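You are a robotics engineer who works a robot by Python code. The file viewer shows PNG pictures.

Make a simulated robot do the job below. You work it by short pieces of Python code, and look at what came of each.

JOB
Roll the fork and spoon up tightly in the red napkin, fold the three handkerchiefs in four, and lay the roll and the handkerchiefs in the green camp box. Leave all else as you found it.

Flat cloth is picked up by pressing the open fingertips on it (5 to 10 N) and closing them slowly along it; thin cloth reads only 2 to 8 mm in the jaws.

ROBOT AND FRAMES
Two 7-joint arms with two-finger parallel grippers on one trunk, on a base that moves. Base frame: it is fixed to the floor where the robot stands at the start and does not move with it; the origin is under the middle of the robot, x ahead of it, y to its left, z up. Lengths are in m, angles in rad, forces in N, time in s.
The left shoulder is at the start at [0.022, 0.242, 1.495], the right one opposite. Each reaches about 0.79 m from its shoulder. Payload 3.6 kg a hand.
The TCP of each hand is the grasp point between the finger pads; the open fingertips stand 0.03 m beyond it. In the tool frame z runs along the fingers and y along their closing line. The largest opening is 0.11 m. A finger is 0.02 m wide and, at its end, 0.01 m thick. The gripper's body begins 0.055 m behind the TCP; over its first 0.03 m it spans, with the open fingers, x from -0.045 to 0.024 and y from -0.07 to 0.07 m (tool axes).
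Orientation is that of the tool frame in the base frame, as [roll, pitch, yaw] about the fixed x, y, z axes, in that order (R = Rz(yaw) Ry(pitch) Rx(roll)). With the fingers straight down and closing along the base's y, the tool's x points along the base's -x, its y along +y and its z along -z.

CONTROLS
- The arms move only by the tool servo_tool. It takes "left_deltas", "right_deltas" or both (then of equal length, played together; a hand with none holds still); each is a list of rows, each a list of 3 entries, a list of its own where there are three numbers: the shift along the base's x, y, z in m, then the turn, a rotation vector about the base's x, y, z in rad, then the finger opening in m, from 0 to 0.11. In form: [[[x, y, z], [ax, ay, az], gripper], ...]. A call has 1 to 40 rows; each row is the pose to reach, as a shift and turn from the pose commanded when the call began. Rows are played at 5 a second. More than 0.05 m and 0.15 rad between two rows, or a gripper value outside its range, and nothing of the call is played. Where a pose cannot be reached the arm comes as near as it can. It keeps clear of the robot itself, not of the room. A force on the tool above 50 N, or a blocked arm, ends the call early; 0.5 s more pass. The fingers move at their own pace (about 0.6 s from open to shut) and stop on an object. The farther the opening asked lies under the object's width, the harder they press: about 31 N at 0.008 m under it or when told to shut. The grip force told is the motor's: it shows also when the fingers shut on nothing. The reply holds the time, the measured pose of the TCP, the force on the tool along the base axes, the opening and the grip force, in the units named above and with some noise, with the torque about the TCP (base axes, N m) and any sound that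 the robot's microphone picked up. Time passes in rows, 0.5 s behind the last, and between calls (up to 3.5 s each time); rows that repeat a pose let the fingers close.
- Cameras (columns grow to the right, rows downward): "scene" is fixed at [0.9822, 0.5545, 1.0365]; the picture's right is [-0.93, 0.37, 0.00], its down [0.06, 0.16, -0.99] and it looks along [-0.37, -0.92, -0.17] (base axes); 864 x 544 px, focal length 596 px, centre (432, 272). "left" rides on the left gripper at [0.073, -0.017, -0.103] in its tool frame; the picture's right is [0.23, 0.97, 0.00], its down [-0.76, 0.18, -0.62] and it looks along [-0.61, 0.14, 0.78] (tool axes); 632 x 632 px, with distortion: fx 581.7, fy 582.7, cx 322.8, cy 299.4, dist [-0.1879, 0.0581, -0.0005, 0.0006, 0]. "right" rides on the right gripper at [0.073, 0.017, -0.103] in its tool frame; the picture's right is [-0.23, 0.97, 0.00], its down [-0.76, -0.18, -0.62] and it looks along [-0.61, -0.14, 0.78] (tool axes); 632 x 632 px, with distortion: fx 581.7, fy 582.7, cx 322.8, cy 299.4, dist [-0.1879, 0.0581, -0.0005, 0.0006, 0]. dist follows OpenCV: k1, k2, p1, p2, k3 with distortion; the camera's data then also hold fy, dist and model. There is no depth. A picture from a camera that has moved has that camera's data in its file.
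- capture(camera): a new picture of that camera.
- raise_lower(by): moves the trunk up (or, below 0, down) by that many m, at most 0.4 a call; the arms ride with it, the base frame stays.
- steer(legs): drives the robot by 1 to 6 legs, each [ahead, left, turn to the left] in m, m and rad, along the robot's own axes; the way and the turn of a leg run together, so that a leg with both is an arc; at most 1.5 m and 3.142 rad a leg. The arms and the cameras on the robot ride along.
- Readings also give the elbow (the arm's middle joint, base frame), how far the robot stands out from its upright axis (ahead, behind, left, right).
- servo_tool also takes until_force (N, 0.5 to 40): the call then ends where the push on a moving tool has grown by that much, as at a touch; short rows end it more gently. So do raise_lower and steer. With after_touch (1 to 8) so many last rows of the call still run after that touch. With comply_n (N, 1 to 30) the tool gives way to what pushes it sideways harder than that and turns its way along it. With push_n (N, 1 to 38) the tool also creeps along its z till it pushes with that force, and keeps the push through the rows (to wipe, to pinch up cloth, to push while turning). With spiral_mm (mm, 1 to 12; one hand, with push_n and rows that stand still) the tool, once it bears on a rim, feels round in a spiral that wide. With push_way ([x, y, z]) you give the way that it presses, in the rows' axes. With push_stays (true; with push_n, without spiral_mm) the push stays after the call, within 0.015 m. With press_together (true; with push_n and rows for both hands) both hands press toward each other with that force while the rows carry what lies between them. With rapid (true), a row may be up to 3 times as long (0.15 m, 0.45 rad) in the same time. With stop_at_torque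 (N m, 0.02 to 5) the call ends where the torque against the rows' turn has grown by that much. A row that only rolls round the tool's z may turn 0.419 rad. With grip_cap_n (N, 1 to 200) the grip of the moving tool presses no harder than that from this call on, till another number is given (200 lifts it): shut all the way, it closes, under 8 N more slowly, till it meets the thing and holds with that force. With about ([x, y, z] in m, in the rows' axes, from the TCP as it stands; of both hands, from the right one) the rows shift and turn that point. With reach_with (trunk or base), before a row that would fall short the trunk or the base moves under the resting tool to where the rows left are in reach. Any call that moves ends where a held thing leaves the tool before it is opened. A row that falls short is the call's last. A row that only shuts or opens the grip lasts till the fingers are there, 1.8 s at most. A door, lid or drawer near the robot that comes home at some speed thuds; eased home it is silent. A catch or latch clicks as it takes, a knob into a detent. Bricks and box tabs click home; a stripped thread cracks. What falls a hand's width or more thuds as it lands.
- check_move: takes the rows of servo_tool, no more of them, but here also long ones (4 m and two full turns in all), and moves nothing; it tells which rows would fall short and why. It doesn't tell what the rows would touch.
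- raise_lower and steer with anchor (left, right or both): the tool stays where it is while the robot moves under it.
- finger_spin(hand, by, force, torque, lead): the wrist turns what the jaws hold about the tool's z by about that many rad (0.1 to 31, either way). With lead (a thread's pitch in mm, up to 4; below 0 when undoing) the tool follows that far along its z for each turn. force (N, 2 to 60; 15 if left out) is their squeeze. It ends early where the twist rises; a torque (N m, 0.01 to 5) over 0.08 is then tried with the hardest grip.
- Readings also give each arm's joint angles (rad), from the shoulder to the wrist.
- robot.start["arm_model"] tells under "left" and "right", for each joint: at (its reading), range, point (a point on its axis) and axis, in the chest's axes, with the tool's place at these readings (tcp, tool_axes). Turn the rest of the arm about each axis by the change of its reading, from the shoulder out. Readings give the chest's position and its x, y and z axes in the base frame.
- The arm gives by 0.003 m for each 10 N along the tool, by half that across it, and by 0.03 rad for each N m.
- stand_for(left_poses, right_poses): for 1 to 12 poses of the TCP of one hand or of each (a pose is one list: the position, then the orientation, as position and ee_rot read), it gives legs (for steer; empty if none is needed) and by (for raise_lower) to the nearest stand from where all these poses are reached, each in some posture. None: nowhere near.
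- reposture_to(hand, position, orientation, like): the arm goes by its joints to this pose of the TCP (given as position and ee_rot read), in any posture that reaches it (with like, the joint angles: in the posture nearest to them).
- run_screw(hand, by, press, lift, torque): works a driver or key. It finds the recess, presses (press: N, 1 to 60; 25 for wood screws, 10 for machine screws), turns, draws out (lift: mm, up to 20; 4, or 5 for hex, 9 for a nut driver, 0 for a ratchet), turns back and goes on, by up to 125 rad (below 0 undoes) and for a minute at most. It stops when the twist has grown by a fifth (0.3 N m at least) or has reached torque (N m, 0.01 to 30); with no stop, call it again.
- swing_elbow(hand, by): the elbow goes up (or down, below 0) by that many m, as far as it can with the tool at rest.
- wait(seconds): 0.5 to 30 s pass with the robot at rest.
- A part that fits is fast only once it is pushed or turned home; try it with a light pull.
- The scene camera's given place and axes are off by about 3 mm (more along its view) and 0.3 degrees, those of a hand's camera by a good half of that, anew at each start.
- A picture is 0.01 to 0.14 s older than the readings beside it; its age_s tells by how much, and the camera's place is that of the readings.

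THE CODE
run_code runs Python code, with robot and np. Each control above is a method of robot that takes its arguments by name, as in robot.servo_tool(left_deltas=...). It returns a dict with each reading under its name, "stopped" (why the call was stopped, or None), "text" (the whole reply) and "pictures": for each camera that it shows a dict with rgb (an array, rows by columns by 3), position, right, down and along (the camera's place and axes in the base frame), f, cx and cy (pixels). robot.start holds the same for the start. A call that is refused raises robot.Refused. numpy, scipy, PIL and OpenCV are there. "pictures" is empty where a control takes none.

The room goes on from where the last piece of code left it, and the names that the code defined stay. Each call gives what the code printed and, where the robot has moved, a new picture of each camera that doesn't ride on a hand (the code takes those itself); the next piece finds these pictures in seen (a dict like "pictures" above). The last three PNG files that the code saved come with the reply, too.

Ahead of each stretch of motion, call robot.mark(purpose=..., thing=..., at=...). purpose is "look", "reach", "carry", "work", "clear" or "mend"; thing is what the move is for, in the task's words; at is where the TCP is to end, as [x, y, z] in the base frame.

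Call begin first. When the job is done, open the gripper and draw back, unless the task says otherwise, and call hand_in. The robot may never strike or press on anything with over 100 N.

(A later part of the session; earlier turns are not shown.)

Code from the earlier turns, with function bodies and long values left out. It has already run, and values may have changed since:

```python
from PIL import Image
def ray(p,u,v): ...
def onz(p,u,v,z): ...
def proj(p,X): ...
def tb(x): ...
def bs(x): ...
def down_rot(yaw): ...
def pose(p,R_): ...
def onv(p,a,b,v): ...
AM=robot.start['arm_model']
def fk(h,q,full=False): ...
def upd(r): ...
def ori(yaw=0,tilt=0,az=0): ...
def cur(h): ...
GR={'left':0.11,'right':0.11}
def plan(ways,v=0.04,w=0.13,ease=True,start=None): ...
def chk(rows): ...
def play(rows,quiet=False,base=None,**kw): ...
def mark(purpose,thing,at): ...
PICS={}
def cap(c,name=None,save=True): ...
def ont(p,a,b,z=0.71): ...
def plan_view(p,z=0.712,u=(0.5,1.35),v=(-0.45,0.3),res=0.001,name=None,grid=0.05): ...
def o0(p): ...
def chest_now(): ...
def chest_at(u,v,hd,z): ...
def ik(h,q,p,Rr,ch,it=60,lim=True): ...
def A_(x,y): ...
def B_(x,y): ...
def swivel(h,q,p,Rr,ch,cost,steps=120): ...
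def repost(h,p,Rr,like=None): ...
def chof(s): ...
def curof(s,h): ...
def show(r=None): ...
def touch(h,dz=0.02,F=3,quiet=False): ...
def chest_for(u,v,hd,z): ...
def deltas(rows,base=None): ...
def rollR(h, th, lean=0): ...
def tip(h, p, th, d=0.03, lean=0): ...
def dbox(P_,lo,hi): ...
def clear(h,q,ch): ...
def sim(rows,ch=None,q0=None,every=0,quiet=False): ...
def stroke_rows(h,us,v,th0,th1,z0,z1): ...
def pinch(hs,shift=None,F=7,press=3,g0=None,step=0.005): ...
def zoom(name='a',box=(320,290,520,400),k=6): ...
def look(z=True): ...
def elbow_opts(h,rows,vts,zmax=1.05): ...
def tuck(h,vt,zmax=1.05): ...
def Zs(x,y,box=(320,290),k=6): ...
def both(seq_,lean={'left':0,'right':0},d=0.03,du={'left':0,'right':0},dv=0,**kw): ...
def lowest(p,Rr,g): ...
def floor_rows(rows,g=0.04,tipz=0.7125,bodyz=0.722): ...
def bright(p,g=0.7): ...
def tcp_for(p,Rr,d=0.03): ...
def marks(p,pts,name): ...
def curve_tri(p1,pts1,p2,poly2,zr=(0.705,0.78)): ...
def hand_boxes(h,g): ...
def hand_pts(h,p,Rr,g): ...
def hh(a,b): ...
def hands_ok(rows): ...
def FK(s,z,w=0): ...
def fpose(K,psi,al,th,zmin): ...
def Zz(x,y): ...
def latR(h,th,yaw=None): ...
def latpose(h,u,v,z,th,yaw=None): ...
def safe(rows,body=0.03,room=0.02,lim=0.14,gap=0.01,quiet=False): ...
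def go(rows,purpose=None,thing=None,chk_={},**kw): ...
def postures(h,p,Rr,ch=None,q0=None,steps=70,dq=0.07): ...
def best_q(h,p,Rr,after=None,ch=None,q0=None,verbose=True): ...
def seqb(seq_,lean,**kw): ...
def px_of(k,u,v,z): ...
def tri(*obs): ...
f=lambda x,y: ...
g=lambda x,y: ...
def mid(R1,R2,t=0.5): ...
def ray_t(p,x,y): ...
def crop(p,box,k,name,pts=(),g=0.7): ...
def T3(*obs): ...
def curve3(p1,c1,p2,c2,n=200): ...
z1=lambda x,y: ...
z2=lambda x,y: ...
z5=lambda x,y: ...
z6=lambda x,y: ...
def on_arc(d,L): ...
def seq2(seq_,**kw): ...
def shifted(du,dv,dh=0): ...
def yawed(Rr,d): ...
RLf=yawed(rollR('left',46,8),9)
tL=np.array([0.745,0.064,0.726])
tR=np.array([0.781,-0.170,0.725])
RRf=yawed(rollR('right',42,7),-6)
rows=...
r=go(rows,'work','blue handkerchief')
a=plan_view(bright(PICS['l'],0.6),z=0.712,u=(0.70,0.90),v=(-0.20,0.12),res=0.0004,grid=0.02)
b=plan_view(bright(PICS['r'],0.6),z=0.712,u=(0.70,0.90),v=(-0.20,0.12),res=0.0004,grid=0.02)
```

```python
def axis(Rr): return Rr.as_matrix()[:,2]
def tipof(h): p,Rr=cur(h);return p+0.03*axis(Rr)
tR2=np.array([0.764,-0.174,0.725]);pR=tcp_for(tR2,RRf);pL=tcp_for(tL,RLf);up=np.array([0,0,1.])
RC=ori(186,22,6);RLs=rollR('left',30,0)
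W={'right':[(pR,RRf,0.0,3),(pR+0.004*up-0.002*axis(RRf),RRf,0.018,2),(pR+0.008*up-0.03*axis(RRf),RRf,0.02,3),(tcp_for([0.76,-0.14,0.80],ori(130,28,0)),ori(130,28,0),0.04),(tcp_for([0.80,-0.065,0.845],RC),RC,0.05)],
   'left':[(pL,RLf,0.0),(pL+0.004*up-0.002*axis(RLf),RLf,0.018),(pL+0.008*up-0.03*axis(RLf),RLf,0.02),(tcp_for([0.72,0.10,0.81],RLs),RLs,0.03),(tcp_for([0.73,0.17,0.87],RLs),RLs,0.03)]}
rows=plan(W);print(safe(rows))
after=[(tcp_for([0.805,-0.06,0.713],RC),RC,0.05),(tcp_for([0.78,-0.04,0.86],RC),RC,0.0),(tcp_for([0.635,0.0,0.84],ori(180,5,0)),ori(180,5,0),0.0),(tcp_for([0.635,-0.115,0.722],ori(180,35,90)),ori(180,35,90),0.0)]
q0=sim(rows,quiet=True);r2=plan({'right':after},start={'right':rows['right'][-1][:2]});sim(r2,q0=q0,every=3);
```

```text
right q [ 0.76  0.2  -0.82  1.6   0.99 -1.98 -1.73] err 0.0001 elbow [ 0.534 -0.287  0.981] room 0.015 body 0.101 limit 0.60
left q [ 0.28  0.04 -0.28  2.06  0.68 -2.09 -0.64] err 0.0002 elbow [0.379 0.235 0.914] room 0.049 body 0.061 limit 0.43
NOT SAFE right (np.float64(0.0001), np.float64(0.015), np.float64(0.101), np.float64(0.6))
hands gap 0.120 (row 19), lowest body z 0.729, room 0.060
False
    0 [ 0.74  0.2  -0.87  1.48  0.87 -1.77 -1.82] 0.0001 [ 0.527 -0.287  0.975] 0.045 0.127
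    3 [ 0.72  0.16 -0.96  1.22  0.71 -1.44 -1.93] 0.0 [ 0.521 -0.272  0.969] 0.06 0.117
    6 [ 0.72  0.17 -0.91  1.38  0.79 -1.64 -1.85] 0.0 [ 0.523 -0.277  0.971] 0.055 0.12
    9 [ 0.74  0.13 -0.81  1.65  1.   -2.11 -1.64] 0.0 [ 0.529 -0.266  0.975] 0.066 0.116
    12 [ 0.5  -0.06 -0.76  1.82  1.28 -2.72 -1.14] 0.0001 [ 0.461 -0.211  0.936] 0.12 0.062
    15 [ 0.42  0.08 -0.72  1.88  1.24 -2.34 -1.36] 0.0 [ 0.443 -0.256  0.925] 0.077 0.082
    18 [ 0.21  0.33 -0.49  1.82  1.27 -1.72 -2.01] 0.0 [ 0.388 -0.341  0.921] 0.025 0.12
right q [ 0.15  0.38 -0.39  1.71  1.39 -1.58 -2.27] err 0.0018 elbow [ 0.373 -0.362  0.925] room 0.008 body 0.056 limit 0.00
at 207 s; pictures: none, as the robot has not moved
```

```python
print(np.round(AM['right']['range'],2).tolist(),np.round(AM['left']['range'],2).tolist())
def inf(): return {h:[float(x) for x in v] for h,v in sim.info.items()}
def tw(p,Rr,g,*n): return (tcp_for(p,Rr),Rr,g,*n)
def rel(h,p,Rr): return [(p+0.004*up-0.002*axis(Rr),Rr,0.018,2),(p+0.008*up-0.03*axis(Rr),Rr,0.02,3)]
for h,yw,ym in [('right',186,130),('right',6,45),('left',6,-40),('left',-174,-130)]:
  for tl_ in (20,30):
    p,Rr=(pR,RRf) if h=='right' else (pL,RLf)
    RC=ori(yw,tl_,6);Rm=ori(ym,30,0)
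    pre=rel(h,p,Rr)+[tw([0.77,-0.12 if h=='right' else 0.02,0.80],Rm,0.04),tw([0.80,-0.06,0.83],RC,0.05),tw([0.805,-0.06,0.713],RC,0.05),tw([0.79,-0.05,0.85],RC,0.0)]
    rw=plan({h:pre});q0=sim(rw,quiet=True);print(h,yw,tl_,'pre',inf())
    y0=yw-6
    for nm,aft in [('S3 right',[tw([0.64,0.0,0.84],ori(y0,15,0),0),tw([0.64,-0.115,0.722],ori(y0,32,70),0)]),
                   ('S3 left',[tw([0.64,-0.10,0.84],ori(y0,15,0),0),tw([0.64,0.015,0.722],ori(y0,32,-70),0)]),
                   ('S1 right',[tw([0.81,0.20,0.85],ori(y0,25,30),0),tw([0.81,0.095,0.722],ori(y0,35,60),0)])]:
        r2=plan({h:aft},start={h:rw[h][-1][:2]});sim(r2,q0=q0,quiet=True);print('     ',nm,inf())
```

```text
[[-1.15, 2.97], [-0.4, 2.57], [-2.57, 2.57], [0.03, 2.51], [-2.86, 2.86], [-2.86, 2.86], [-3.0, 3.0]] [[-1.15, 2.97], [-0.4, 2.57], [-2.57, 2.57], [0.03, 2.51], [-2.86, 2.86], [-2.86, 2.86], [-3.0, 3.0]]
right 186 20 pre {'right': [0.0002, 0.026, 0.101, 0.54]}
      S3 right {'right': [0.0002, -0.023, 0.06, 0.28]}
      S3 left {'right': [0.0001, 0.022, 0.032, 0.07]}
      S1 right {'right': [0.0586, 0.1, 0.047, 0.0]}
right 186 30 pre {'right': [0.0002, 0.026, 0.101, 0.61]}
      S3 right {'right': [0.0002, -0.014, 0.047, 0.28]}
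      S3 left {'right': [0.0001, 0.013, 0.031, 0.07]}
      S1 right {'right': [0.0548, 0.081, 0.046, 0.0]}
right 6 20 pre {'right': [0.0005, 0.052, -0.022, 0.0]}
      S3 right {'right': [0.0008, 0.091, -0.066, 0.0]}
      S3 left {'right': [0.0285, 0.112, -0.071, 0.0]}
      S1 right {'right': [0.0602, 0.112, 0.013, 0.0]}
right 6 30 pre {'right': [0.0002, 0.052, -0.026, 0.0]}
      S3 right {'right': [0.0019, 0.092, -0.068, 0.0]}
      S3 left {'right': [0.0284, 0.112, -0.072, 0.0]}
      S1 right {'right': [0.0562, 0.113, -0.008, 0.0]}
left 6 20 pre {'left': [0.0158, 0.049, -0.027, 0.0]}
      S3 right {'left': [0.1975, 0.084, -0.037, 0.0]}
      S3 left {'left': [0.002, 0.055, -0.037, 0.0]}
      S1 right {'left': [0.0002, 0.094, 0.044, 0.11]}
left 6 30 pre {'left': [0.0023, 0.049, -0.027, 0.0]}
      S3 right {'left': [0.1978, 0.084, -0.067, 0.0]}
      S3 left {'left': [0.0032, 0.055, -0.039, 0.0]}
      S1 right {'left': [0.0002, 0.086, 0.02, 0.07]}
left -174 20 pre {'left': [0.0002, 0.049, 0.042, 0.03]}
      S3 right {'left': [0.1843, 0.069, 0.012, 0.0]}
      S3 left {'left': [0.0001, 0.068, 0.024, 0.14]}
      S1 right {'left': [0.0002, 0.125, 0.064, 0.16]}
left -174 30 pre {'left': [0.0001, 0.049, 0.051, 0.13]}
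      S3 right {'left': [0.1853, 0.068, 0.012, 0.0]}
      S3 left {'left': [0.0001, 0.065, 0.017, 0.13]}
      S1 right {'left': [0.0002, 0.12, 0.065, 0.16]}
at 207 s; pictures: none, as the robot has not moved
```

```python
RC=ori(-174,28,0);RRs=yawed(rollR('right',32,0),-6)
W={'right':[(pR,RRf,0.0,3)]+rel('right',pR,RRf)+[tw([0.75,-0.185,0.78],RRs,0.02),tw([0.77,-0.21,0.80],RRs,0.02)],
   'left':[(pL,RLf,0.0)]+rel('left',pL,RLf)+[tw([0.745,0.045,0.80],ori(-120,34,0),0.04),tw([0.785,-0.03,0.84],RC,0.05)]}
rows=plan(W)
r=go(rows,'clear','blue handkerchief',chk_={'lim':0.1})
if r: look(False); zoom('a',(300,290,460,400),6)
```

```text
right q [ 0.22  0.15 -0.26  1.88  0.46 -1.71 -0.6 ] err 0.0001 elbow [ 0.391 -0.294  0.912] room 0.051 body 0.081 limit 0.53
left q [ 0.79 -0.05 -0.98  1.42  0.73 -1.87 -1.52] err 0.0002 elbow [0.508 0.196 0.984] room 0.049 body 0.070 limit 0.35
hands gap 0.052 (row 21), lowest body z 0.729, room 0.060
  >> left joints allow a turn about the tool's z of: [1.92, -1.047]
  >> right joints allow a turn about the tool's z of: [0.698, -3.84]
l [ 0.7715 -0.0298  0.867 ] z [ 0.47 -0.   -0.88] x [0.88 0.1  0.47] w 0.0496 g 0.1 F [0.3 0.2 0.3] elb [0.507 0.195 0.982] q [ 0.78 -0.06 -0.96  1.43  0.72 -1.88 -1.53]
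r [ 0.7544 -0.2087  0.8248] z [ 0.53 -0.06 -0.85] x [-0.11 -0.99 -0.  ] w 0.0209 g 0.1 F [ 0.4  0.8 -0.1] elb [ 0.389 -0.289  0.911] q [ 0.21  0.13 -0.24  1.88  0.44 -1.7  -0.62]
t 212.0 base [ 0.256 -0.018] 3.5 chest [ 0.296 -0.018  1.219] cx [ 0.991  0.059 -0.12 ]
at 212 s; pictures: scene, l.png, r.png, a.png
```

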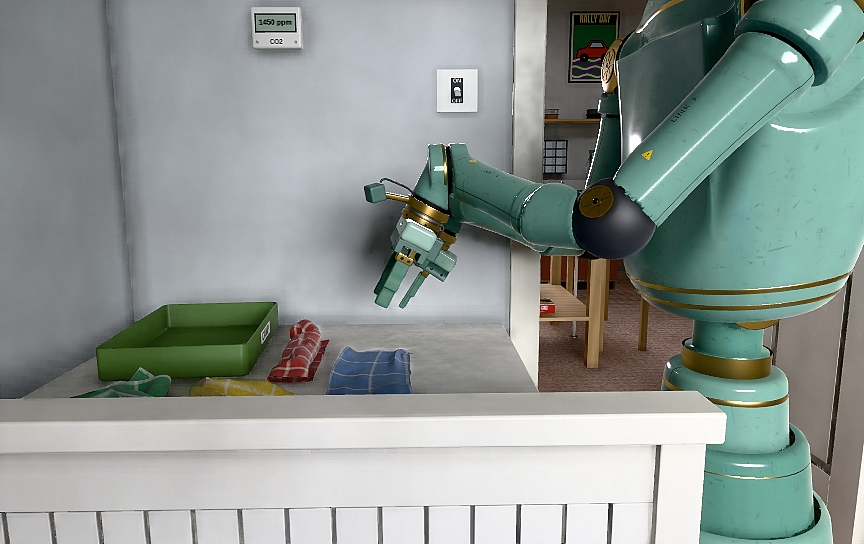

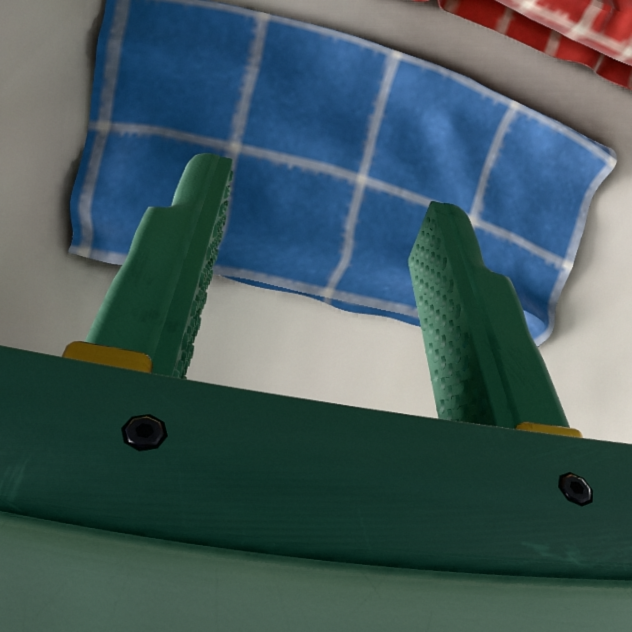

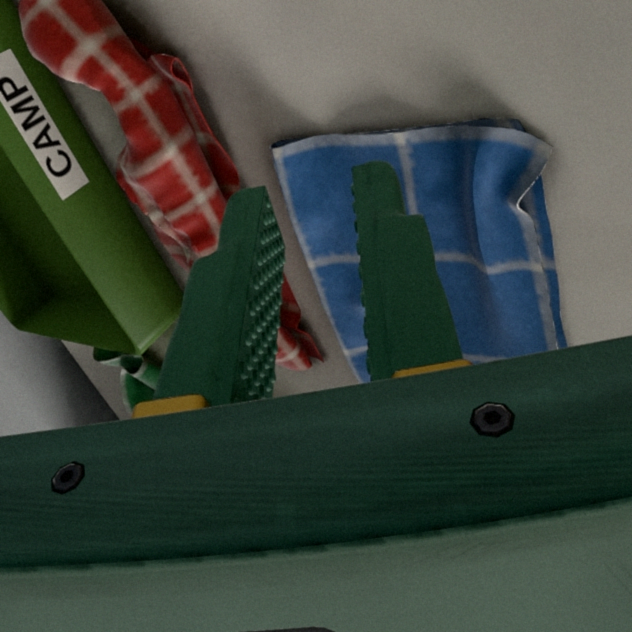

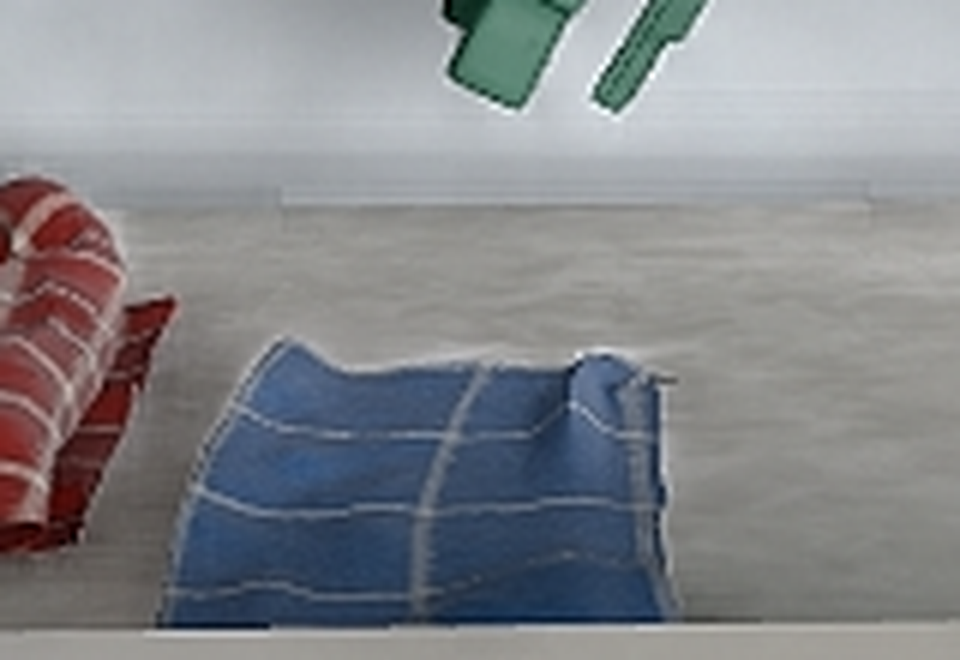

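```python
PICS['f2l']=PICS['l']
plan_view(bright(PICS['l'],0.8),z=0.714,u=(0.70,0.90),v=(-0.22,0.12),res=0.0004,grid=0.02,name='o1')
for n,(x,y) in dict(mid_fold=(396,50),mid_c=(362,178),mid_near=(328,297),nl=(70,252),nr=(541,346),fr=(617,155),l_mid=(90,126),r_mid=(573,268),q1=(236,149),q3=(478,222)).items(): print(n,ont(PICS['l'],x,y,0.714))
```

```text
mid_fold [ 0.8665 -0.0617  0.714 ]
mid_c [ 0.8032 -0.0641  0.714 ]
mid_near [ 0.7431 -0.0653  0.714 ]
nl [0.7314 0.0596 0.714 ]
nr [ 0.748 -0.188  0.714]
fr [ 0.8593 -0.1951  0.714 ]
l_mid [0.7902 0.0644 0.714 ]
r_mid [ 0.7938 -0.1908  0.714 ]
q1 [ 0.7986 -0.0029  0.714 ]
q3 [ 0.8005 -0.1285  0.714 ]
at 212 s; pictures: o1.png
```

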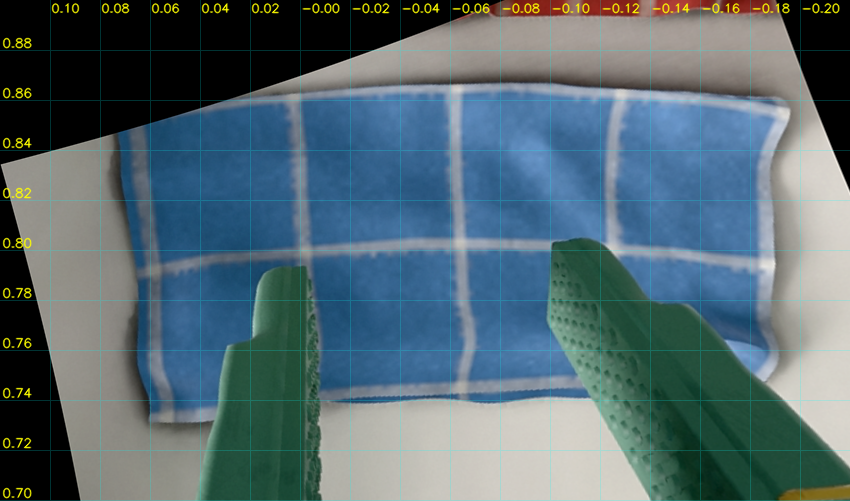

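```python
RC=ori(-179,27,0)
rows=plan({'left':[tw([0.802,-0.058,0.765],RC,0.042,3),tw([0.808,-0.0635,0.7195],RC,0.04,4)]})
r=go(rows,'reach','blue handkerchief',chk_={'lim':0.08})
def pinch(hs,shift=None,F=7,press=3,step=0.005):
    rows={};n=max(int(np.ceil((GR[h]-0.008)/step)) for h in hs)
    for h in hs:
        p,Rr=cur(h);g=GR[h];s=np.zeros(3) if shift is None else np.array(shift[h],float)
        rows[h]=[(p,Rr,g)]*press+[(p+s*k/n,Rr,g+(0.008-g)*k/n) for k in range(1,n+1)]+[(p+s,Rr,0.0)]
    return play(rows,push_n=F,push_way=[0,0,-1])
if r and not r['stopped']:
    mark('work','blue handkerchief',cur('left')[0]);r=pinch(['left'],F=8,press=4);look(False)
```

```text
left q [ 0.88 -0.25 -1.17  0.72  0.54 -1.22 -1.76] err 0.0000 elbow [0.518 0.134 1.01 ] room 0.132 body 0.056 limit 0.15
hands gap 0.025 (row 3), lowest body z 0.776, room 0.214
  >> left joints allow a turn about the tool's z of: [1.396, -1.222]
l [ 0.7948 -0.0635  0.7463] z [ 0.45 -0.   -0.89] x [0.89 0.02 0.45] w 0.0417 g 0.0 F [ 0.2 -0.   0.4] elb [0.518 0.134 1.01 ] q [ 0.88 -0.25 -1.17  0.72  0.54 -1.22 -1.76]
r [ 0.7543 -0.2085  0.8248] z [ 0.53 -0.06 -0.85] x [-0.11 -0.99 -0.  ] w 0.0209 g 0.1 F [0.6 0.4 0. ] elb [ 0.389 -0.289  0.911] q [ 0.21  0.13 -0.24  1.88  0.44 -1.7  -0.62]
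t 213.8 base [ 0.256 -0.018] 3.5 chest [ 0.296 -0.018  1.219] cx [ 0.991  0.059 -0.12 ]
  >> left joints allow a turn about the tool's z of: [1.396, -1.047]
l [ 0.7945 -0.0636  0.7406] z [ 0.46  0.01 -0.89] x [0.89 0.02 0.46] w 0.0019 g 12.7 F [0.7 1.2 8.3] elb [0.517 0.128 1.012] q [ 0.88 -0.27 -1.18  0.67  0.52 -1.18 -1.76]
r [ 0.7536 -0.2084  0.8248] z [ 0.53 -0.06 -0.84] x [-0.11 -0.99 -0.  ] w 0.0209 g 0.0 F [0.4 0.4 0. ] elb [ 0.389 -0.289  0.911] q [ 0.21  0.13 -0.24  1.88  0.44 -1.7  -0.62]
t 222.7 base [ 0.256 -0.018] 3.5 chest [ 0.295 -0.017  1.219] cx [ 0.991  0.059 -0.12 ]
at 223 s; pictures: scene, l.png, r.png
```

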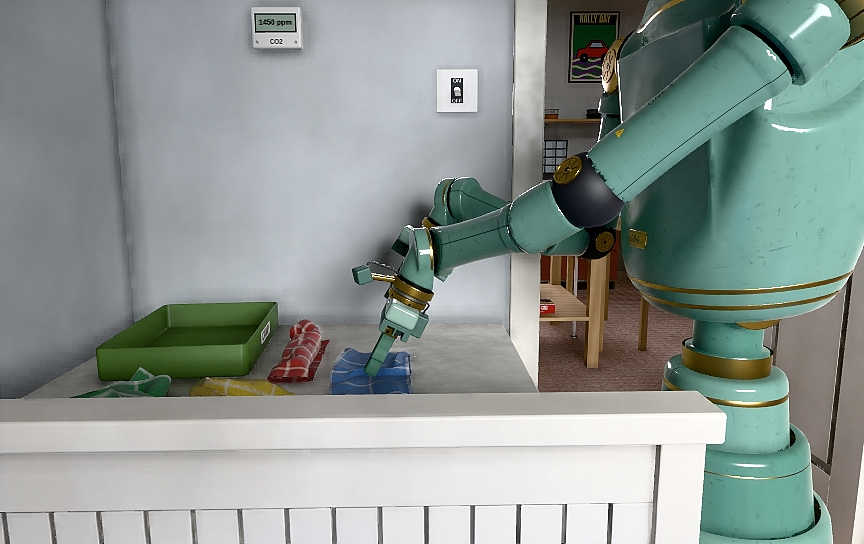

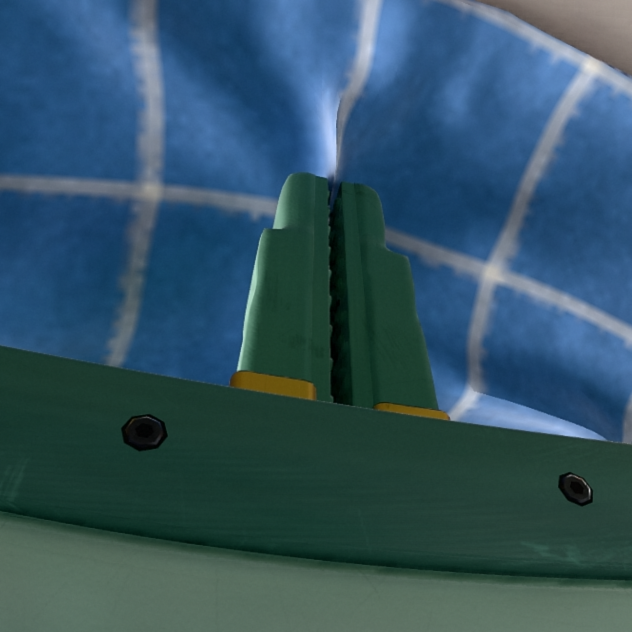

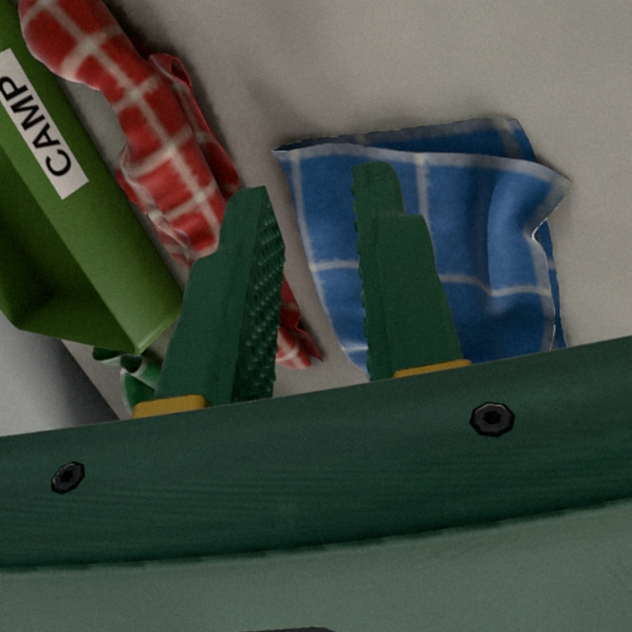

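```python
p,Rr=cur('left');p=p+[0,0,0.0008]
rows={'left':[(p+[0.0001*k,0,0],Rr,g) for k,g in enumerate((0.012,0.022,0.032,0.042,0.048))]}
mark('mend','blue handkerchief',p);r=play(rows,push_n=5,push_way=[0,0,-1])
look(False)
```

```text
>> left joints allow a turn about the tool's z of: [1.396, -1.047]
l [ 0.7947 -0.0647  0.7407] z [ 0.45  0.   -0.89] x [0.89 0.02 0.45] w 0.0479 g 0.0 F [ 0.3 -1.   3.8] elb [0.518 0.127 1.013] q [ 0.88 -0.28 -1.18  0.66  0.53 -1.19 -1.77]
r [ 0.7541 -0.2085  0.8244] z [ 0.53 -0.06 -0.85] x [-0.11 -0.99 -0.  ] w 0.0209 g 0.0 F [ 0.5  0.4 -0.2] elb [ 0.389 -0.289  0.911] q [ 0.21  0.13 -0.24  1.88  0.44 -1.7  -0.62]
t 224.3 base [ 0.256 -0.018] 3.5 chest [ 0.296 -0.018  1.219] cx [ 0.991  0.059 -0.12 ]
at 224 s; pictures: scene, l.png, r.png
```

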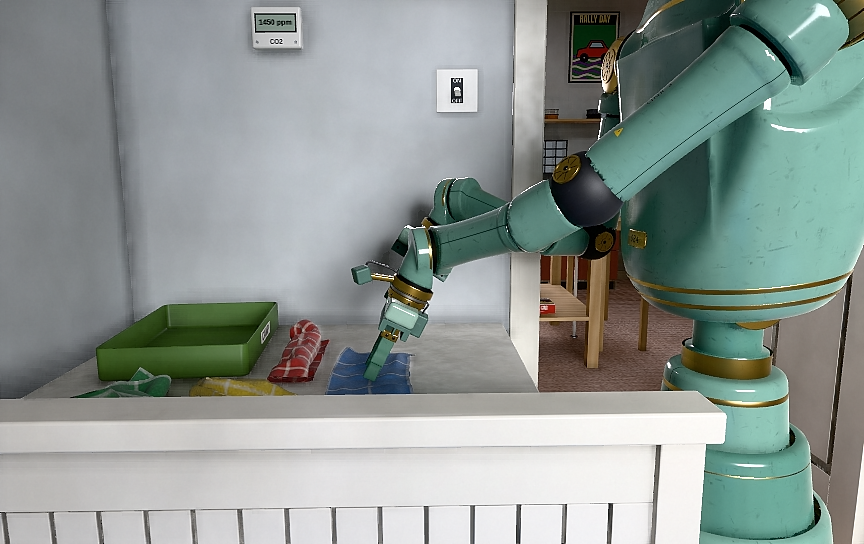

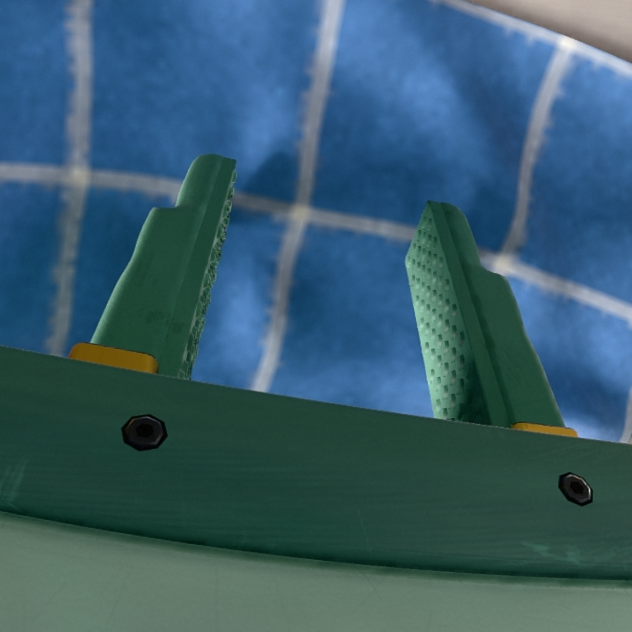

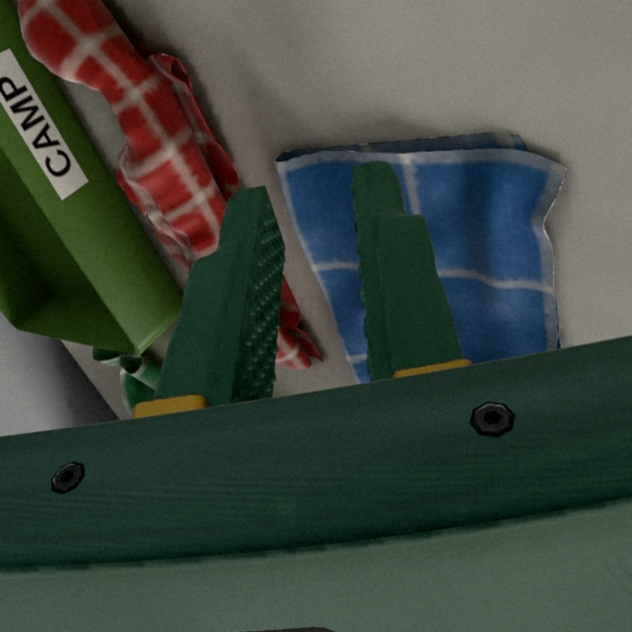

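```python
F1=np.array([0.842,0.068,0.7135]);O1=np.array([0.743,0.054,0.7135])
def lowtip(c,Rr,z=0.7095):
    "tip centre so that the lowest fingertip edge stands at c (u,v), height z"
    M=Rr.as_matrix();s=-np.sign(M[2,0]) if abs(M[2,0])>0.03 else 0;e=0.01*s*M[:,0]
    return np.array([c[0],c[1],z])-e*np.array([0.6,0.6,1])
res=[]
for yl in (-225,-200,-180):
  for tl_ in (20,28):
    RLx=ori(yl,tl_,yl+180);pl=tcp_for(lowtip(F1,RLx),RLx)
    rw=plan({'left':[tw([0.82,0.0,0.78],mid(cur('left')[1],RLx),0.03),(pl+[0,0,0.06],RLx,0.03),(pl,RLx,0.03)]});sim(rw,quiet=True);print('L',yl,tl_,inf())
    for yr in (45,25,0):
      for tr_ in (25,33):
        RRx=ori(yr,tr_,yr);pr=tcp_for(lowtip(O1,RRx),RRx);print('    R',yr,tr_,'gap %.3f'%hh((pl,RLx,0.003),(pr,RRx,0.035)),end='')
    print()
for yr in (45,25,0):
  for tr_ in (25,33):
    RRx=ori(yr,tr_,yr);pr=tcp_for(lowtip(O1,RRx),RRx)
    rw=plan({'right':[tw([0.74,-0.08,0.80],mid(cur('right')[1],RRx),0.03),(pr+[0,0,0.05],RRx,0.03),(pr,RRx,0.03)]});sim(rw,quiet=True);print('R',yr,tr_,inf(),lowest(pr,RRx,0.03))
```

```text
L -225 20 {'left': [0.0404, 0.123, 0.074, 0.0]}
    R 45 25 gap 0.000    R 45 33 gap 0.010    R 25 25 gap 0.000    R 25 33 gap 0.010    R 0 25 gap 0.000    R 0 33 gap 0.010
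L -225 28 {'left': [0.036, 0.102, 0.075, 0.0]}
    R 45 25 gap 0.000    R 45 33 gap 0.010    R 25 25 gap 0.000    R 25 33 gap 0.005    R 0 25 gap 0.000    R 0 33 gap 0.001
L -200 20 {'left': [0.0001, 0.134, 0.074, 0.25]}
    R 45 25 gap 0.000    R 45 33 gap 0.009    R 25 25 gap 0.006    R 25 33 gap 0.015    R 0 25 gap 0.004    R 0 33 gap 0.018
L -200 28 {'left': [0.0001, 0.115, 0.075, 0.26]}
    R 45 25 gap 0.000    R 45 33 gap 0.000    R 25 25 gap 0.000    R 25 33 gap 0.000    R 0 25 gap 0.000    R 0 33 gap 0.006
L -180 20 {'left': [0.0002, 0.14, 0.071, 0.23]}
    R 45 25 gap 0.000    R 45 33 gap 0.009    R 25 25 gap 0.007    R 25 33 gap 0.017    R 0 25 gap 0.007    R 0 33 gap 0.020
L -180 28 {'left': [0.0001, 0.122, 0.072, 0.24]}
    R 45 25 gap 0.000    R 45 33 gap 0.001    R 25 25 gap 0.000    R 25 33 gap 0.001    R 0 25 gap 0.000    R 0 33 gap 0.002
R 45 25 {'right': [0.0002, 0.092, -0.025, 0.0]} (np.float64(0.7095), np.float64(0.7806))
R 45 33 {'right': [0.0, 0.09, -0.03, 0.02]} (np.float64(0.7095), np.float64(0.7638))
R 25 25 {'right': [0.0003, 0.09, -0.04, 0.0]} (np.float64(0.7095), np.float64(0.7806))
R 25 33 {'right': [0.0002, 0.089, -0.048, 0.0]} (np.float64(0.7095), np.float64(0.7638))
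R 0 25 {'right': [0.0012, 0.09, -0.049, 0.0]} (np.float64(0.7095), np.float64(0.7806))
R 0 33 {'right': [0.0009, 0.089, -0.056, 0.0]} (np.float64(0.7095), np.float64(0.7638))
at 224 s; pictures: none, as the robot has not moved
```

```python
RLx=ori(-180,20,0);pl=tcp_for(lowtip(F1,RLx),RLx)
RRstd=rollR('right',42,12)
for yr,az in ((0,0),(25,25),(45,45),(60,60),(180,0),(205,25),(225,45)):
  for tr_ in (33,42):
    RRx=ori(yr,tr_,az);pr=tcp_for(lowtip(O1,RRx),RRx)
    aft=[(pr,RRx,0.03),tw([0.76,-0.01,0.80],mid(RRx,RRstd,0.5),0),tw([0.77,-0.08,0.88],RRstd,0),tw([0.75,-0.08,0.97],RRstd,0)]
    print('R',yr,tr_,'gap %.3f'%hh((pl,RLx,0.003),(pr,RRx,0.035)),'low',lowest(pr,RRx,0.03)[1],end=' ');best_q('right',pr+[0,0,0.05],RRx,aft)
```

```text
R 0 33 gap 0.020 low 0.7638 best (array([ 1.25, -0.02, -1.93,  1.34,  0.99, -1.47,  2.23]), array([ 0.604, -0.206,  1.074]), array([0.005, 0.101, 0.13 , 0.   ]))
R 0 42 gap 0.035 low 0.7418 best (array([ 1.16, -0.02, -1.91,  1.36,  0.79, -1.58,  2.35]), array([ 0.591, -0.208,  1.052]), array([0.012, 0.096, 0.11 , 0.   ]))
R 25 33 gap 0.017 low 0.7638 best (array([ 1.33,  0.1 , -2.02,  1.46,  0.85, -1.1 ,  1.83]), array([ 0.618, -0.244,  1.095]), array([0.007, 0.126, 0.13 , 0.   ]))
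R 25 42 gap 0.032 low 0.7418 best (array([ 1.24,  0.15, -1.98,  1.52,  0.57, -1.17,  1.96]), array([ 0.606, -0.26 ,  1.069]), array([0.009, 0.129, 0.12 , 0.   ]))
R 45 33 gap 0.009 low 0.7638 best (array([ 0.34, -0.19, -0.47,  1.47,  0.47, -1.41,  0.16]), array([ 0.417, -0.18 ,  0.926]), array([0.02 , 0.023, 0.211, 0.   ]))
R 45 42 gap 0.023 low 0.7418 best (array([ 0.27, -0.12, -0.49,  1.53,  0.46, -1.18,  0.06]), array([ 0.397, -0.201,  0.916]), array([0.021, 0.029, 0.278, 0.   ]))
R 60 33 gap 0.000 low 0.7638 best (array([ 0.41, -0.14, -0.47,  1.42,  0.72, -1.46, -0.1 ]), array([ 0.439, -0.196,  0.93 ]), array([0.028, 0.044, 0.266, 0.   ]))
R 60 42 gap 0.006 low 0.7418 best (array([ 0.33, -0.1 , -0.43,  1.47,  0.76, -1.28, -0.27]), array([ 0.418, -0.209,  0.92 ]), array([0.043, 0.043, 0.29 , 0.   ]))
R 180 33 gap 0.000 low 0.7617 best (array([ 0.67, -0.05, -1.12,  1.34,  0.45, -1.68, -1.45]), array([ 0.5  , -0.205,  0.959]), array([0.053, 0.053, 0.29 , 0.   ]))
R 180 42 gap 0.006 low 0.7492 best (array([ 0.64, -0.02, -1.2 ,  1.37,  0.25, -1.62, -1.36]), array([ 0.49 , -0.213,  0.951]), array([0.052, 0.054, 0.29 , 0.   ]))
R 205 33 gap 0.000 low 0.7617 best (array([ 0.75,  0.13, -1.23,  1.46,  0.6 , -1.4 , -1.88]), array([ 0.522, -0.259,  0.97 ]), array([0.033, 0.045, 0.29 , 0.   ]))
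R 205 42 gap 0.000 low 0.7492 best (array([ 0.73,  0.19, -1.31,  1.52,  0.38, -1.27, -1.77]), array([ 0.516, -0.276,  0.965]), array([0.03 , 0.046, 0.29 , 0.   ]))
R 225 33 gap 0.000 low 0.7617 best (array([ 0.82,  0.22, -1.27,  1.47,  0.79, -1.17, -2.33]), array([ 0.539, -0.287,  0.985]), array([0.016, 0.023, 0.21 , 0.   ]))
R 225 42 gap 0.000 low 0.7492 best (array([ 0.83,  0.3 , -1.39,  1.53,  0.57, -0.95, -2.21]), array([ 0.538, -0.311,  0.989]), array([0.009, 0.02 , 0.2  , 0.   ]))
at 224 s; pictures: none, as the robot has not moved
```

```python
RLs=rollR('left',15,20)
for yr,tr_ in ((185,33),(195,33),(205,33),(195,38),(205,28)):
    RRx=ori(yr,tr_,yr-180);pr=tcp_for(lowtip(F1,RRx),RRx)
    W={'right':[tw([0.775,-0.20,0.81],ori(110,32,0),0.02,3),tw([0.80,-0.08,0.81],ori(160,33,10),0.03),(pr+[-0.01,-0.01,0.05],RRx,0.03),(pr,RRx,0.03),tw([0.78,-0.02,0.80],ori(120,35,10),0),tw([0.77,-0.06,0.88],RRstd,0),tw([0.76,-0.07,0.97],RRstd,0)],
       'left':[tw([0.79,-0.03,0.79],ori(-165,25,0),0.04),tw([0.72,0.15,0.84],ori(-110,20,-40),0.04)]+[tw([0.70,0.18,0.86],RLs,0.04)]*5}
    rows=plan(W);sim(rows,quiet=True);print(yr,tr_,inf());hands_ok(rows)
```

```text
185 33 {'right': [0.0001, 0.0, 0.037, 0.08], 'left': [0.0002, 0.063, 0.063, 0.19]}
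hands gap 0.031 (row 1), lowest body z 0.763, room 0.065
195 33 {'right': [0.0001, 0.002, 0.025, 0.18], 'left': [0.0001, 0.063, 0.063, 0.19]}
hands gap 0.031 (row 1), lowest body z 0.763, room 0.065
205 33 {'right': [0.0001, 0.003, 0.012, 0.15], 'left': [0.0001, 0.063, 0.063, 0.19]}
hands gap 0.031 (row 1), lowest body z 0.762, room 0.065
195 38 {'right': [0.0001, 0.002, 0.016, 0.17], 'left': [0.0001, 0.063, 0.063, 0.19]}
hands gap 0.031 (row 1), lowest body z 0.756, room 0.065
205 28 {'right': [0.0002, 0.003, 0.026, 0.17], 'left': [0.0001, 0.063, 0.063, 0.19]}
hands gap 0.031 (row 1), lowest body z 0.768, room 0.065
at 224 s; pictures: none, as the robot has not moved
```

```python
RRx=ori(190,33,10);pr=tcp_for(lowtip(F1,RRx),RRx)
W={'right':[tw([0.76,-0.205,0.805],ori(90,32,0),0.02,3),tw([0.80,-0.10,0.81],ori(105,30,0),0.03),tw([0.82,0.0,0.80],ori(160,31,5),0.03),(pr+[-0.01,-0.01,0.05],RRx,0.03),(pr,RRx,0.03),tw([0.785,-0.02,0.80],ori(120,33,5),0),tw([0.77,-0.06,0.88],rollR('right',40,5),0),tw([0.76,-0.07,0.97],rollR('right',44,5),0)]}
rows=plan(W);sim(rows,every=2);
```

```text
0 [ 0.19  0.15 -0.24  1.91  0.47 -1.71 -0.65] 0.0 [ 0.383 -0.294  0.91 ] 0.062 0.089
    2 [ 0.19  0.17 -0.25  1.93  0.53 -1.71 -0.7 ] 0.0001 [ 0.382 -0.301  0.911] 0.056 0.093
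    4 [ 0.3   0.11 -0.35  1.83  0.49 -1.76 -0.73] 0.0 [ 0.413 -0.278  0.916] 0.063 0.086
    6 [ 0.43  0.02 -0.46  1.66  0.45 -1.77 -0.76] 0.0 [ 0.449 -0.244  0.928] 0.089 0.077
    8 [ 0.5   0.02 -0.57  1.58  0.46 -1.75 -0.9 ] 0.0 [ 0.469 -0.241  0.937] 0.091 0.081
    10 [ 0.57  0.03 -0.67  1.51  0.49 -1.72 -1.05] 0.0 [ 0.485 -0.24   0.946] 0.092 0.087
    12 [ 0.64  0.03 -0.77  1.44  0.52 -1.68 -1.22] 0.0 [ 0.502 -0.237  0.956] 0.095 0.091
    14 [ 0.71  0.01 -0.86  1.35  0.54 -1.62 -1.39] 0.0 [ 0.518 -0.228  0.968] 0.104 0.093
    16 [ 0.8  -0.03 -0.99  1.19  0.54 -1.49 -1.6 ] 0.0 [ 0.535 -0.211  0.985] 0.113 0.091
    18 [ 0.88 -0.09 -1.11  0.98  0.53 -1.29 -1.84] 0.0 [ 0.547 -0.189  1.002] 0.12 0.084
    20 [ 0.93 -0.26 -1.18  0.53  0.45 -0.94 -1.93] 0.0 [ 0.544 -0.138  1.022] 0.133 0.059
    22 [ 0.88 -0.21 -1.12  0.67  0.41 -1.04 -1.66] 0.0 [ 0.541 -0.155  1.009] 0.131 0.066
    24 [ 0.79 -0.11 -1.04  0.92  0.39 -1.21 -1.41] 0.0 [ 0.529 -0.185  0.986] 0.123 0.075
    26 [ 0.69 -0.04 -0.93  1.17  0.38 -1.38 -1.18] 0.0 [ 0.509 -0.211  0.964] 0.116 0.08
    28 [ 0.58 -0.   -0.82  1.39  0.37 -1.54 -0.99] 0.0 [ 0.485 -0.226  0.946] 0.106 0.079
    30 [ 0.48 -0.01 -0.7   1.56  0.38 -1.67 -0.82] 0.0 [ 0.461 -0.228  0.934] 0.104 0.072
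    32 [ 0.39 -0.   -0.6   1.76  0.35 -1.72 -0.67] 0.0 [ 0.434 -0.234  0.923] 0.1 0.066
    34 [ 0.32 -0.06 -0.5   1.94  0.33 -1.8  -0.53] 0.0 [ 0.413 -0.221  0.917] 0.117 0.05
    36 [ 0.33 -0.12 -0.46  2.09  0.37 -1.98 -0.54] 0.0 [ 0.416 -0.202  0.921] 0.133 0.038
right q [ 0.36 -0.18 -0.44  2.15  0.39 -2.09 -0.55] err 0.0002 elbow [ 0.423 -0.185  0.927] room 0.056 body 0.029 limit 0.14
at 224 s; pictures: none, as the robot has not moved
```

```python
RLs=rollR('left',15,15)
W={'right':[tw([0.765,-0.21,0.805],ori(90,32,0),0.02,3),tw([0.80,-0.10,0.81],ori(105,30,0),0.03),tw([0.82,-0.01,0.80],ori(155,31,5),0.03),(pr+[-0.012,-0.012,0.065],RRx,0.034)],
   'left':[tw([0.79,-0.04,0.775],ori(-175,25,0),0.045),tw([0.74,0.10,0.82],ori(-140,18,-10),0.045),tw([0.69,0.16,0.85],ori(-100,18,-40),0.045),tw([0.68,0.17,0.85],RLs,0.045)]}
rows=plan(W)
r=go(rows,'reach','blue handkerchief',chk_={'lim':0.1})
if r:
    look(False)
    a=plan_view(bright(PICS['l'],0.7),z=0.712,u=(0.70,0.90),v=(-0.04,0.12),res=0.0003,grid=0.02)
    b=plan_view(bright(PICS['r'],0.6),z=0.712,u=(0.70,0.90),v=(-0.04,0.12),res=0.0003,grid=0.02)
    Image.fromarray(np.hstack([a,b])).save('o1.png')
```

```text
right q [ 0.87 -0.07 -1.09  1.06  0.55 -1.36 -1.83] err 0.0002 elbow [ 0.547 -0.196  1.   ] room 0.051 body 0.077 limit 0.33
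left q [ 0.27  0.12 -0.14  2.05  1.29 -2.39 -0.45] err 0.0001 elbow [0.374 0.262 0.915] room 0.059 body 0.063 limit 0.19
hands gap 0.032 (row 0), lowest body z 0.796, room 0.066
  >> left joints allow a turn about the tool's z of: [2.618, -0.873]
  >> right joints allow a turn about the tool's z of: [1.571, -1.571]
l [0.6729 0.1796 0.8764] z [ 0.25 -0.26 -0.93] x [ 0.07  0.97 -0.25] w 0.0449 g 0.0 F [-0.  -0.2  0.5] elb [0.373 0.265 0.914] q [ 0.27  0.13 -0.14  2.05  1.29 -2.37 -0.46]
r [0.819  0.0546 0.8054] z [ 0.54  0.09 -0.84] x [0.82 0.15 0.55] w 0.0338 g 0.0 F [ 0.5  0.4 -0.1] elb [ 0.547 -0.195  1.   ] q [ 0.87 -0.08 -1.09  1.06  0.54 -1.37 -1.82]
t 228.6 base [ 0.256 -0.018] 3.5 chest [ 0.296 -0.017  1.219] cx [ 0.991  0.059 -0.12 ]
at 229 s; pictures: scene, l.png, r.png, o1.png
```

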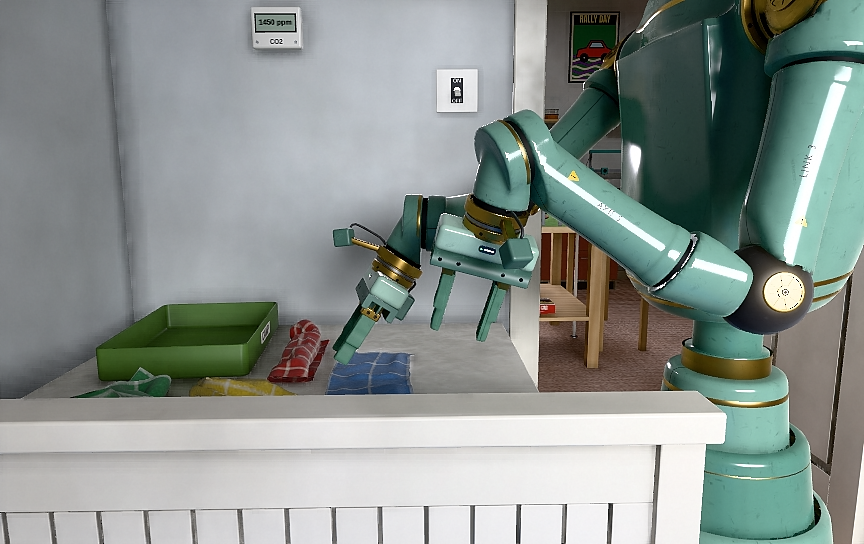

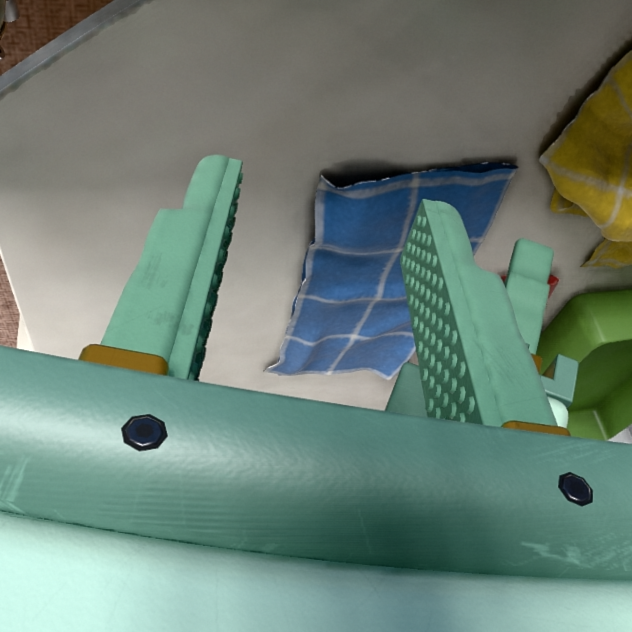

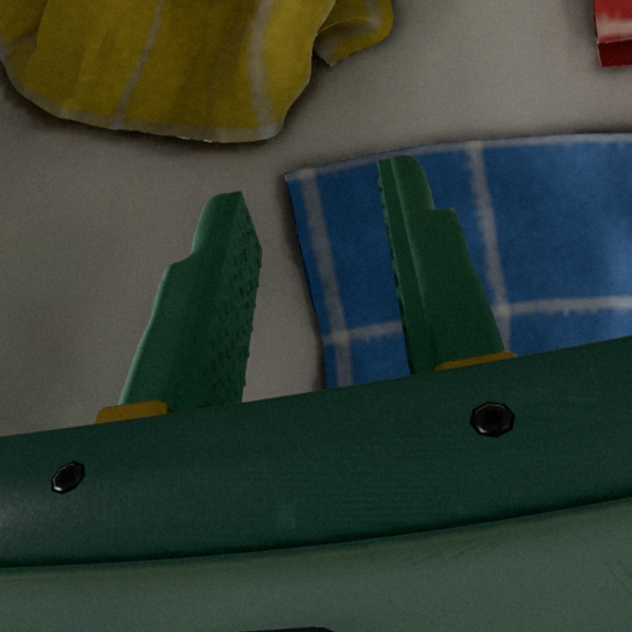

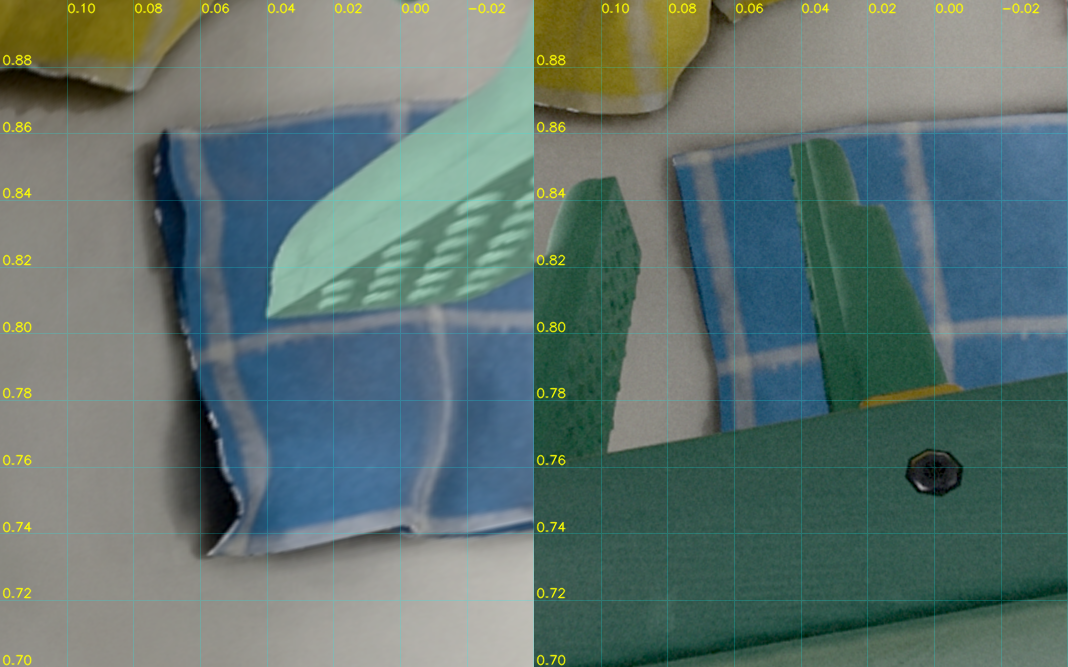

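```python
def edge_pose(c,Rr,z):
    "TCP so that the lowest fingertip edge's middle stands at (c[0],c[1],z)"
    M=Rr.as_matrix();s=-np.sign(M[2,0]) if abs(M[2,0])>0.03 else 0
    return np.array([c[0],c[1],z])-0.01*s*M[:,0]-0.03*M[:,2]
RRx=ori(190,34,10);pr=edge_pose([0.842,0.0645],RRx,0.7125)
rows=plan({'right':[(pr+[-0.003,-0.002,0.025],RRx,0.031,2),(pr,RRx,0.031,3)]})
r=go(rows,'reach','blue handkerchief',chk_={'lim':0.1})
if r and not r['stopped']:
    mark('work','blue handkerchief',cur('right')[0]);r=pinch(['right'],shift={'right':[0.002,-0.0105,0]},F=7,press=3,step=0.006);look(False)
```

```text
right q [ 0.92 -0.23 -1.18  0.58  0.44 -0.96 -1.91] err 0.0000 elbow [ 0.546 -0.146  1.018] room 0.122 body 0.064 limit 0.17
hands gap 0.051 (row 0), lowest body z 0.765, room 0.095
  >> right joints allow a turn about the tool's z of: [2.269, -1.222]
l [0.6728 0.1794 0.8764] z [ 0.25 -0.25 -0.93] x [ 0.06  0.97 -0.25] w 0.0449 g 0.1 F [0.3 0.1 0.5] elb [0.373 0.264 0.914] q [ 0.27  0.13 -0.14  2.05  1.28 -2.37 -0.45]
r [0.8339 0.0629 0.7434] z [ 0.55  0.1  -0.83] x [0.82 0.14 0.56] w 0.0309 g 0.0 F [0.4 0.5 0.2] elb [ 0.545 -0.147  1.018] q [ 0.92 -0.23 -1.18  0.58  0.44 -0.96 -1.91]
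t 230.0 base [ 0.256 -0.018] 3.5 chest [ 0.296 -0.017  1.219] cx [ 0.991  0.059 -0.12 ]
  >> right joints allow a turn about the tool's z of: [2.443, -1.222]
l [0.6721 0.1793 0.8763] z [ 0.26 -0.25 -0.93] x [ 0.06  0.97 -0.25] w 0.0449 g 0.0 F [ 0.3 -0.1  0.3] elb [0.373 0.264 0.914] q [ 0.27  0.13 -0.14  2.05  1.28 -2.37 -0.45]
r [0.8363 0.0543 0.7391] z [ 0.56  0.1  -0.82] x [0.81 0.14 0.57] w 0.0024 g 17.9 F [0.2 1.1 7.3] elb [ 0.547 -0.154  1.015] q [ 0.92 -0.21 -1.18  0.6   0.44 -0.94 -1.92]
t 232.0 base [ 0.256 -0.018] 3.5 chest [ 0.296 -0.018  1.219] cx [ 0.991  0.059 -0.12 ]
at 232 s; pictures: scene, l.png, r.png
```

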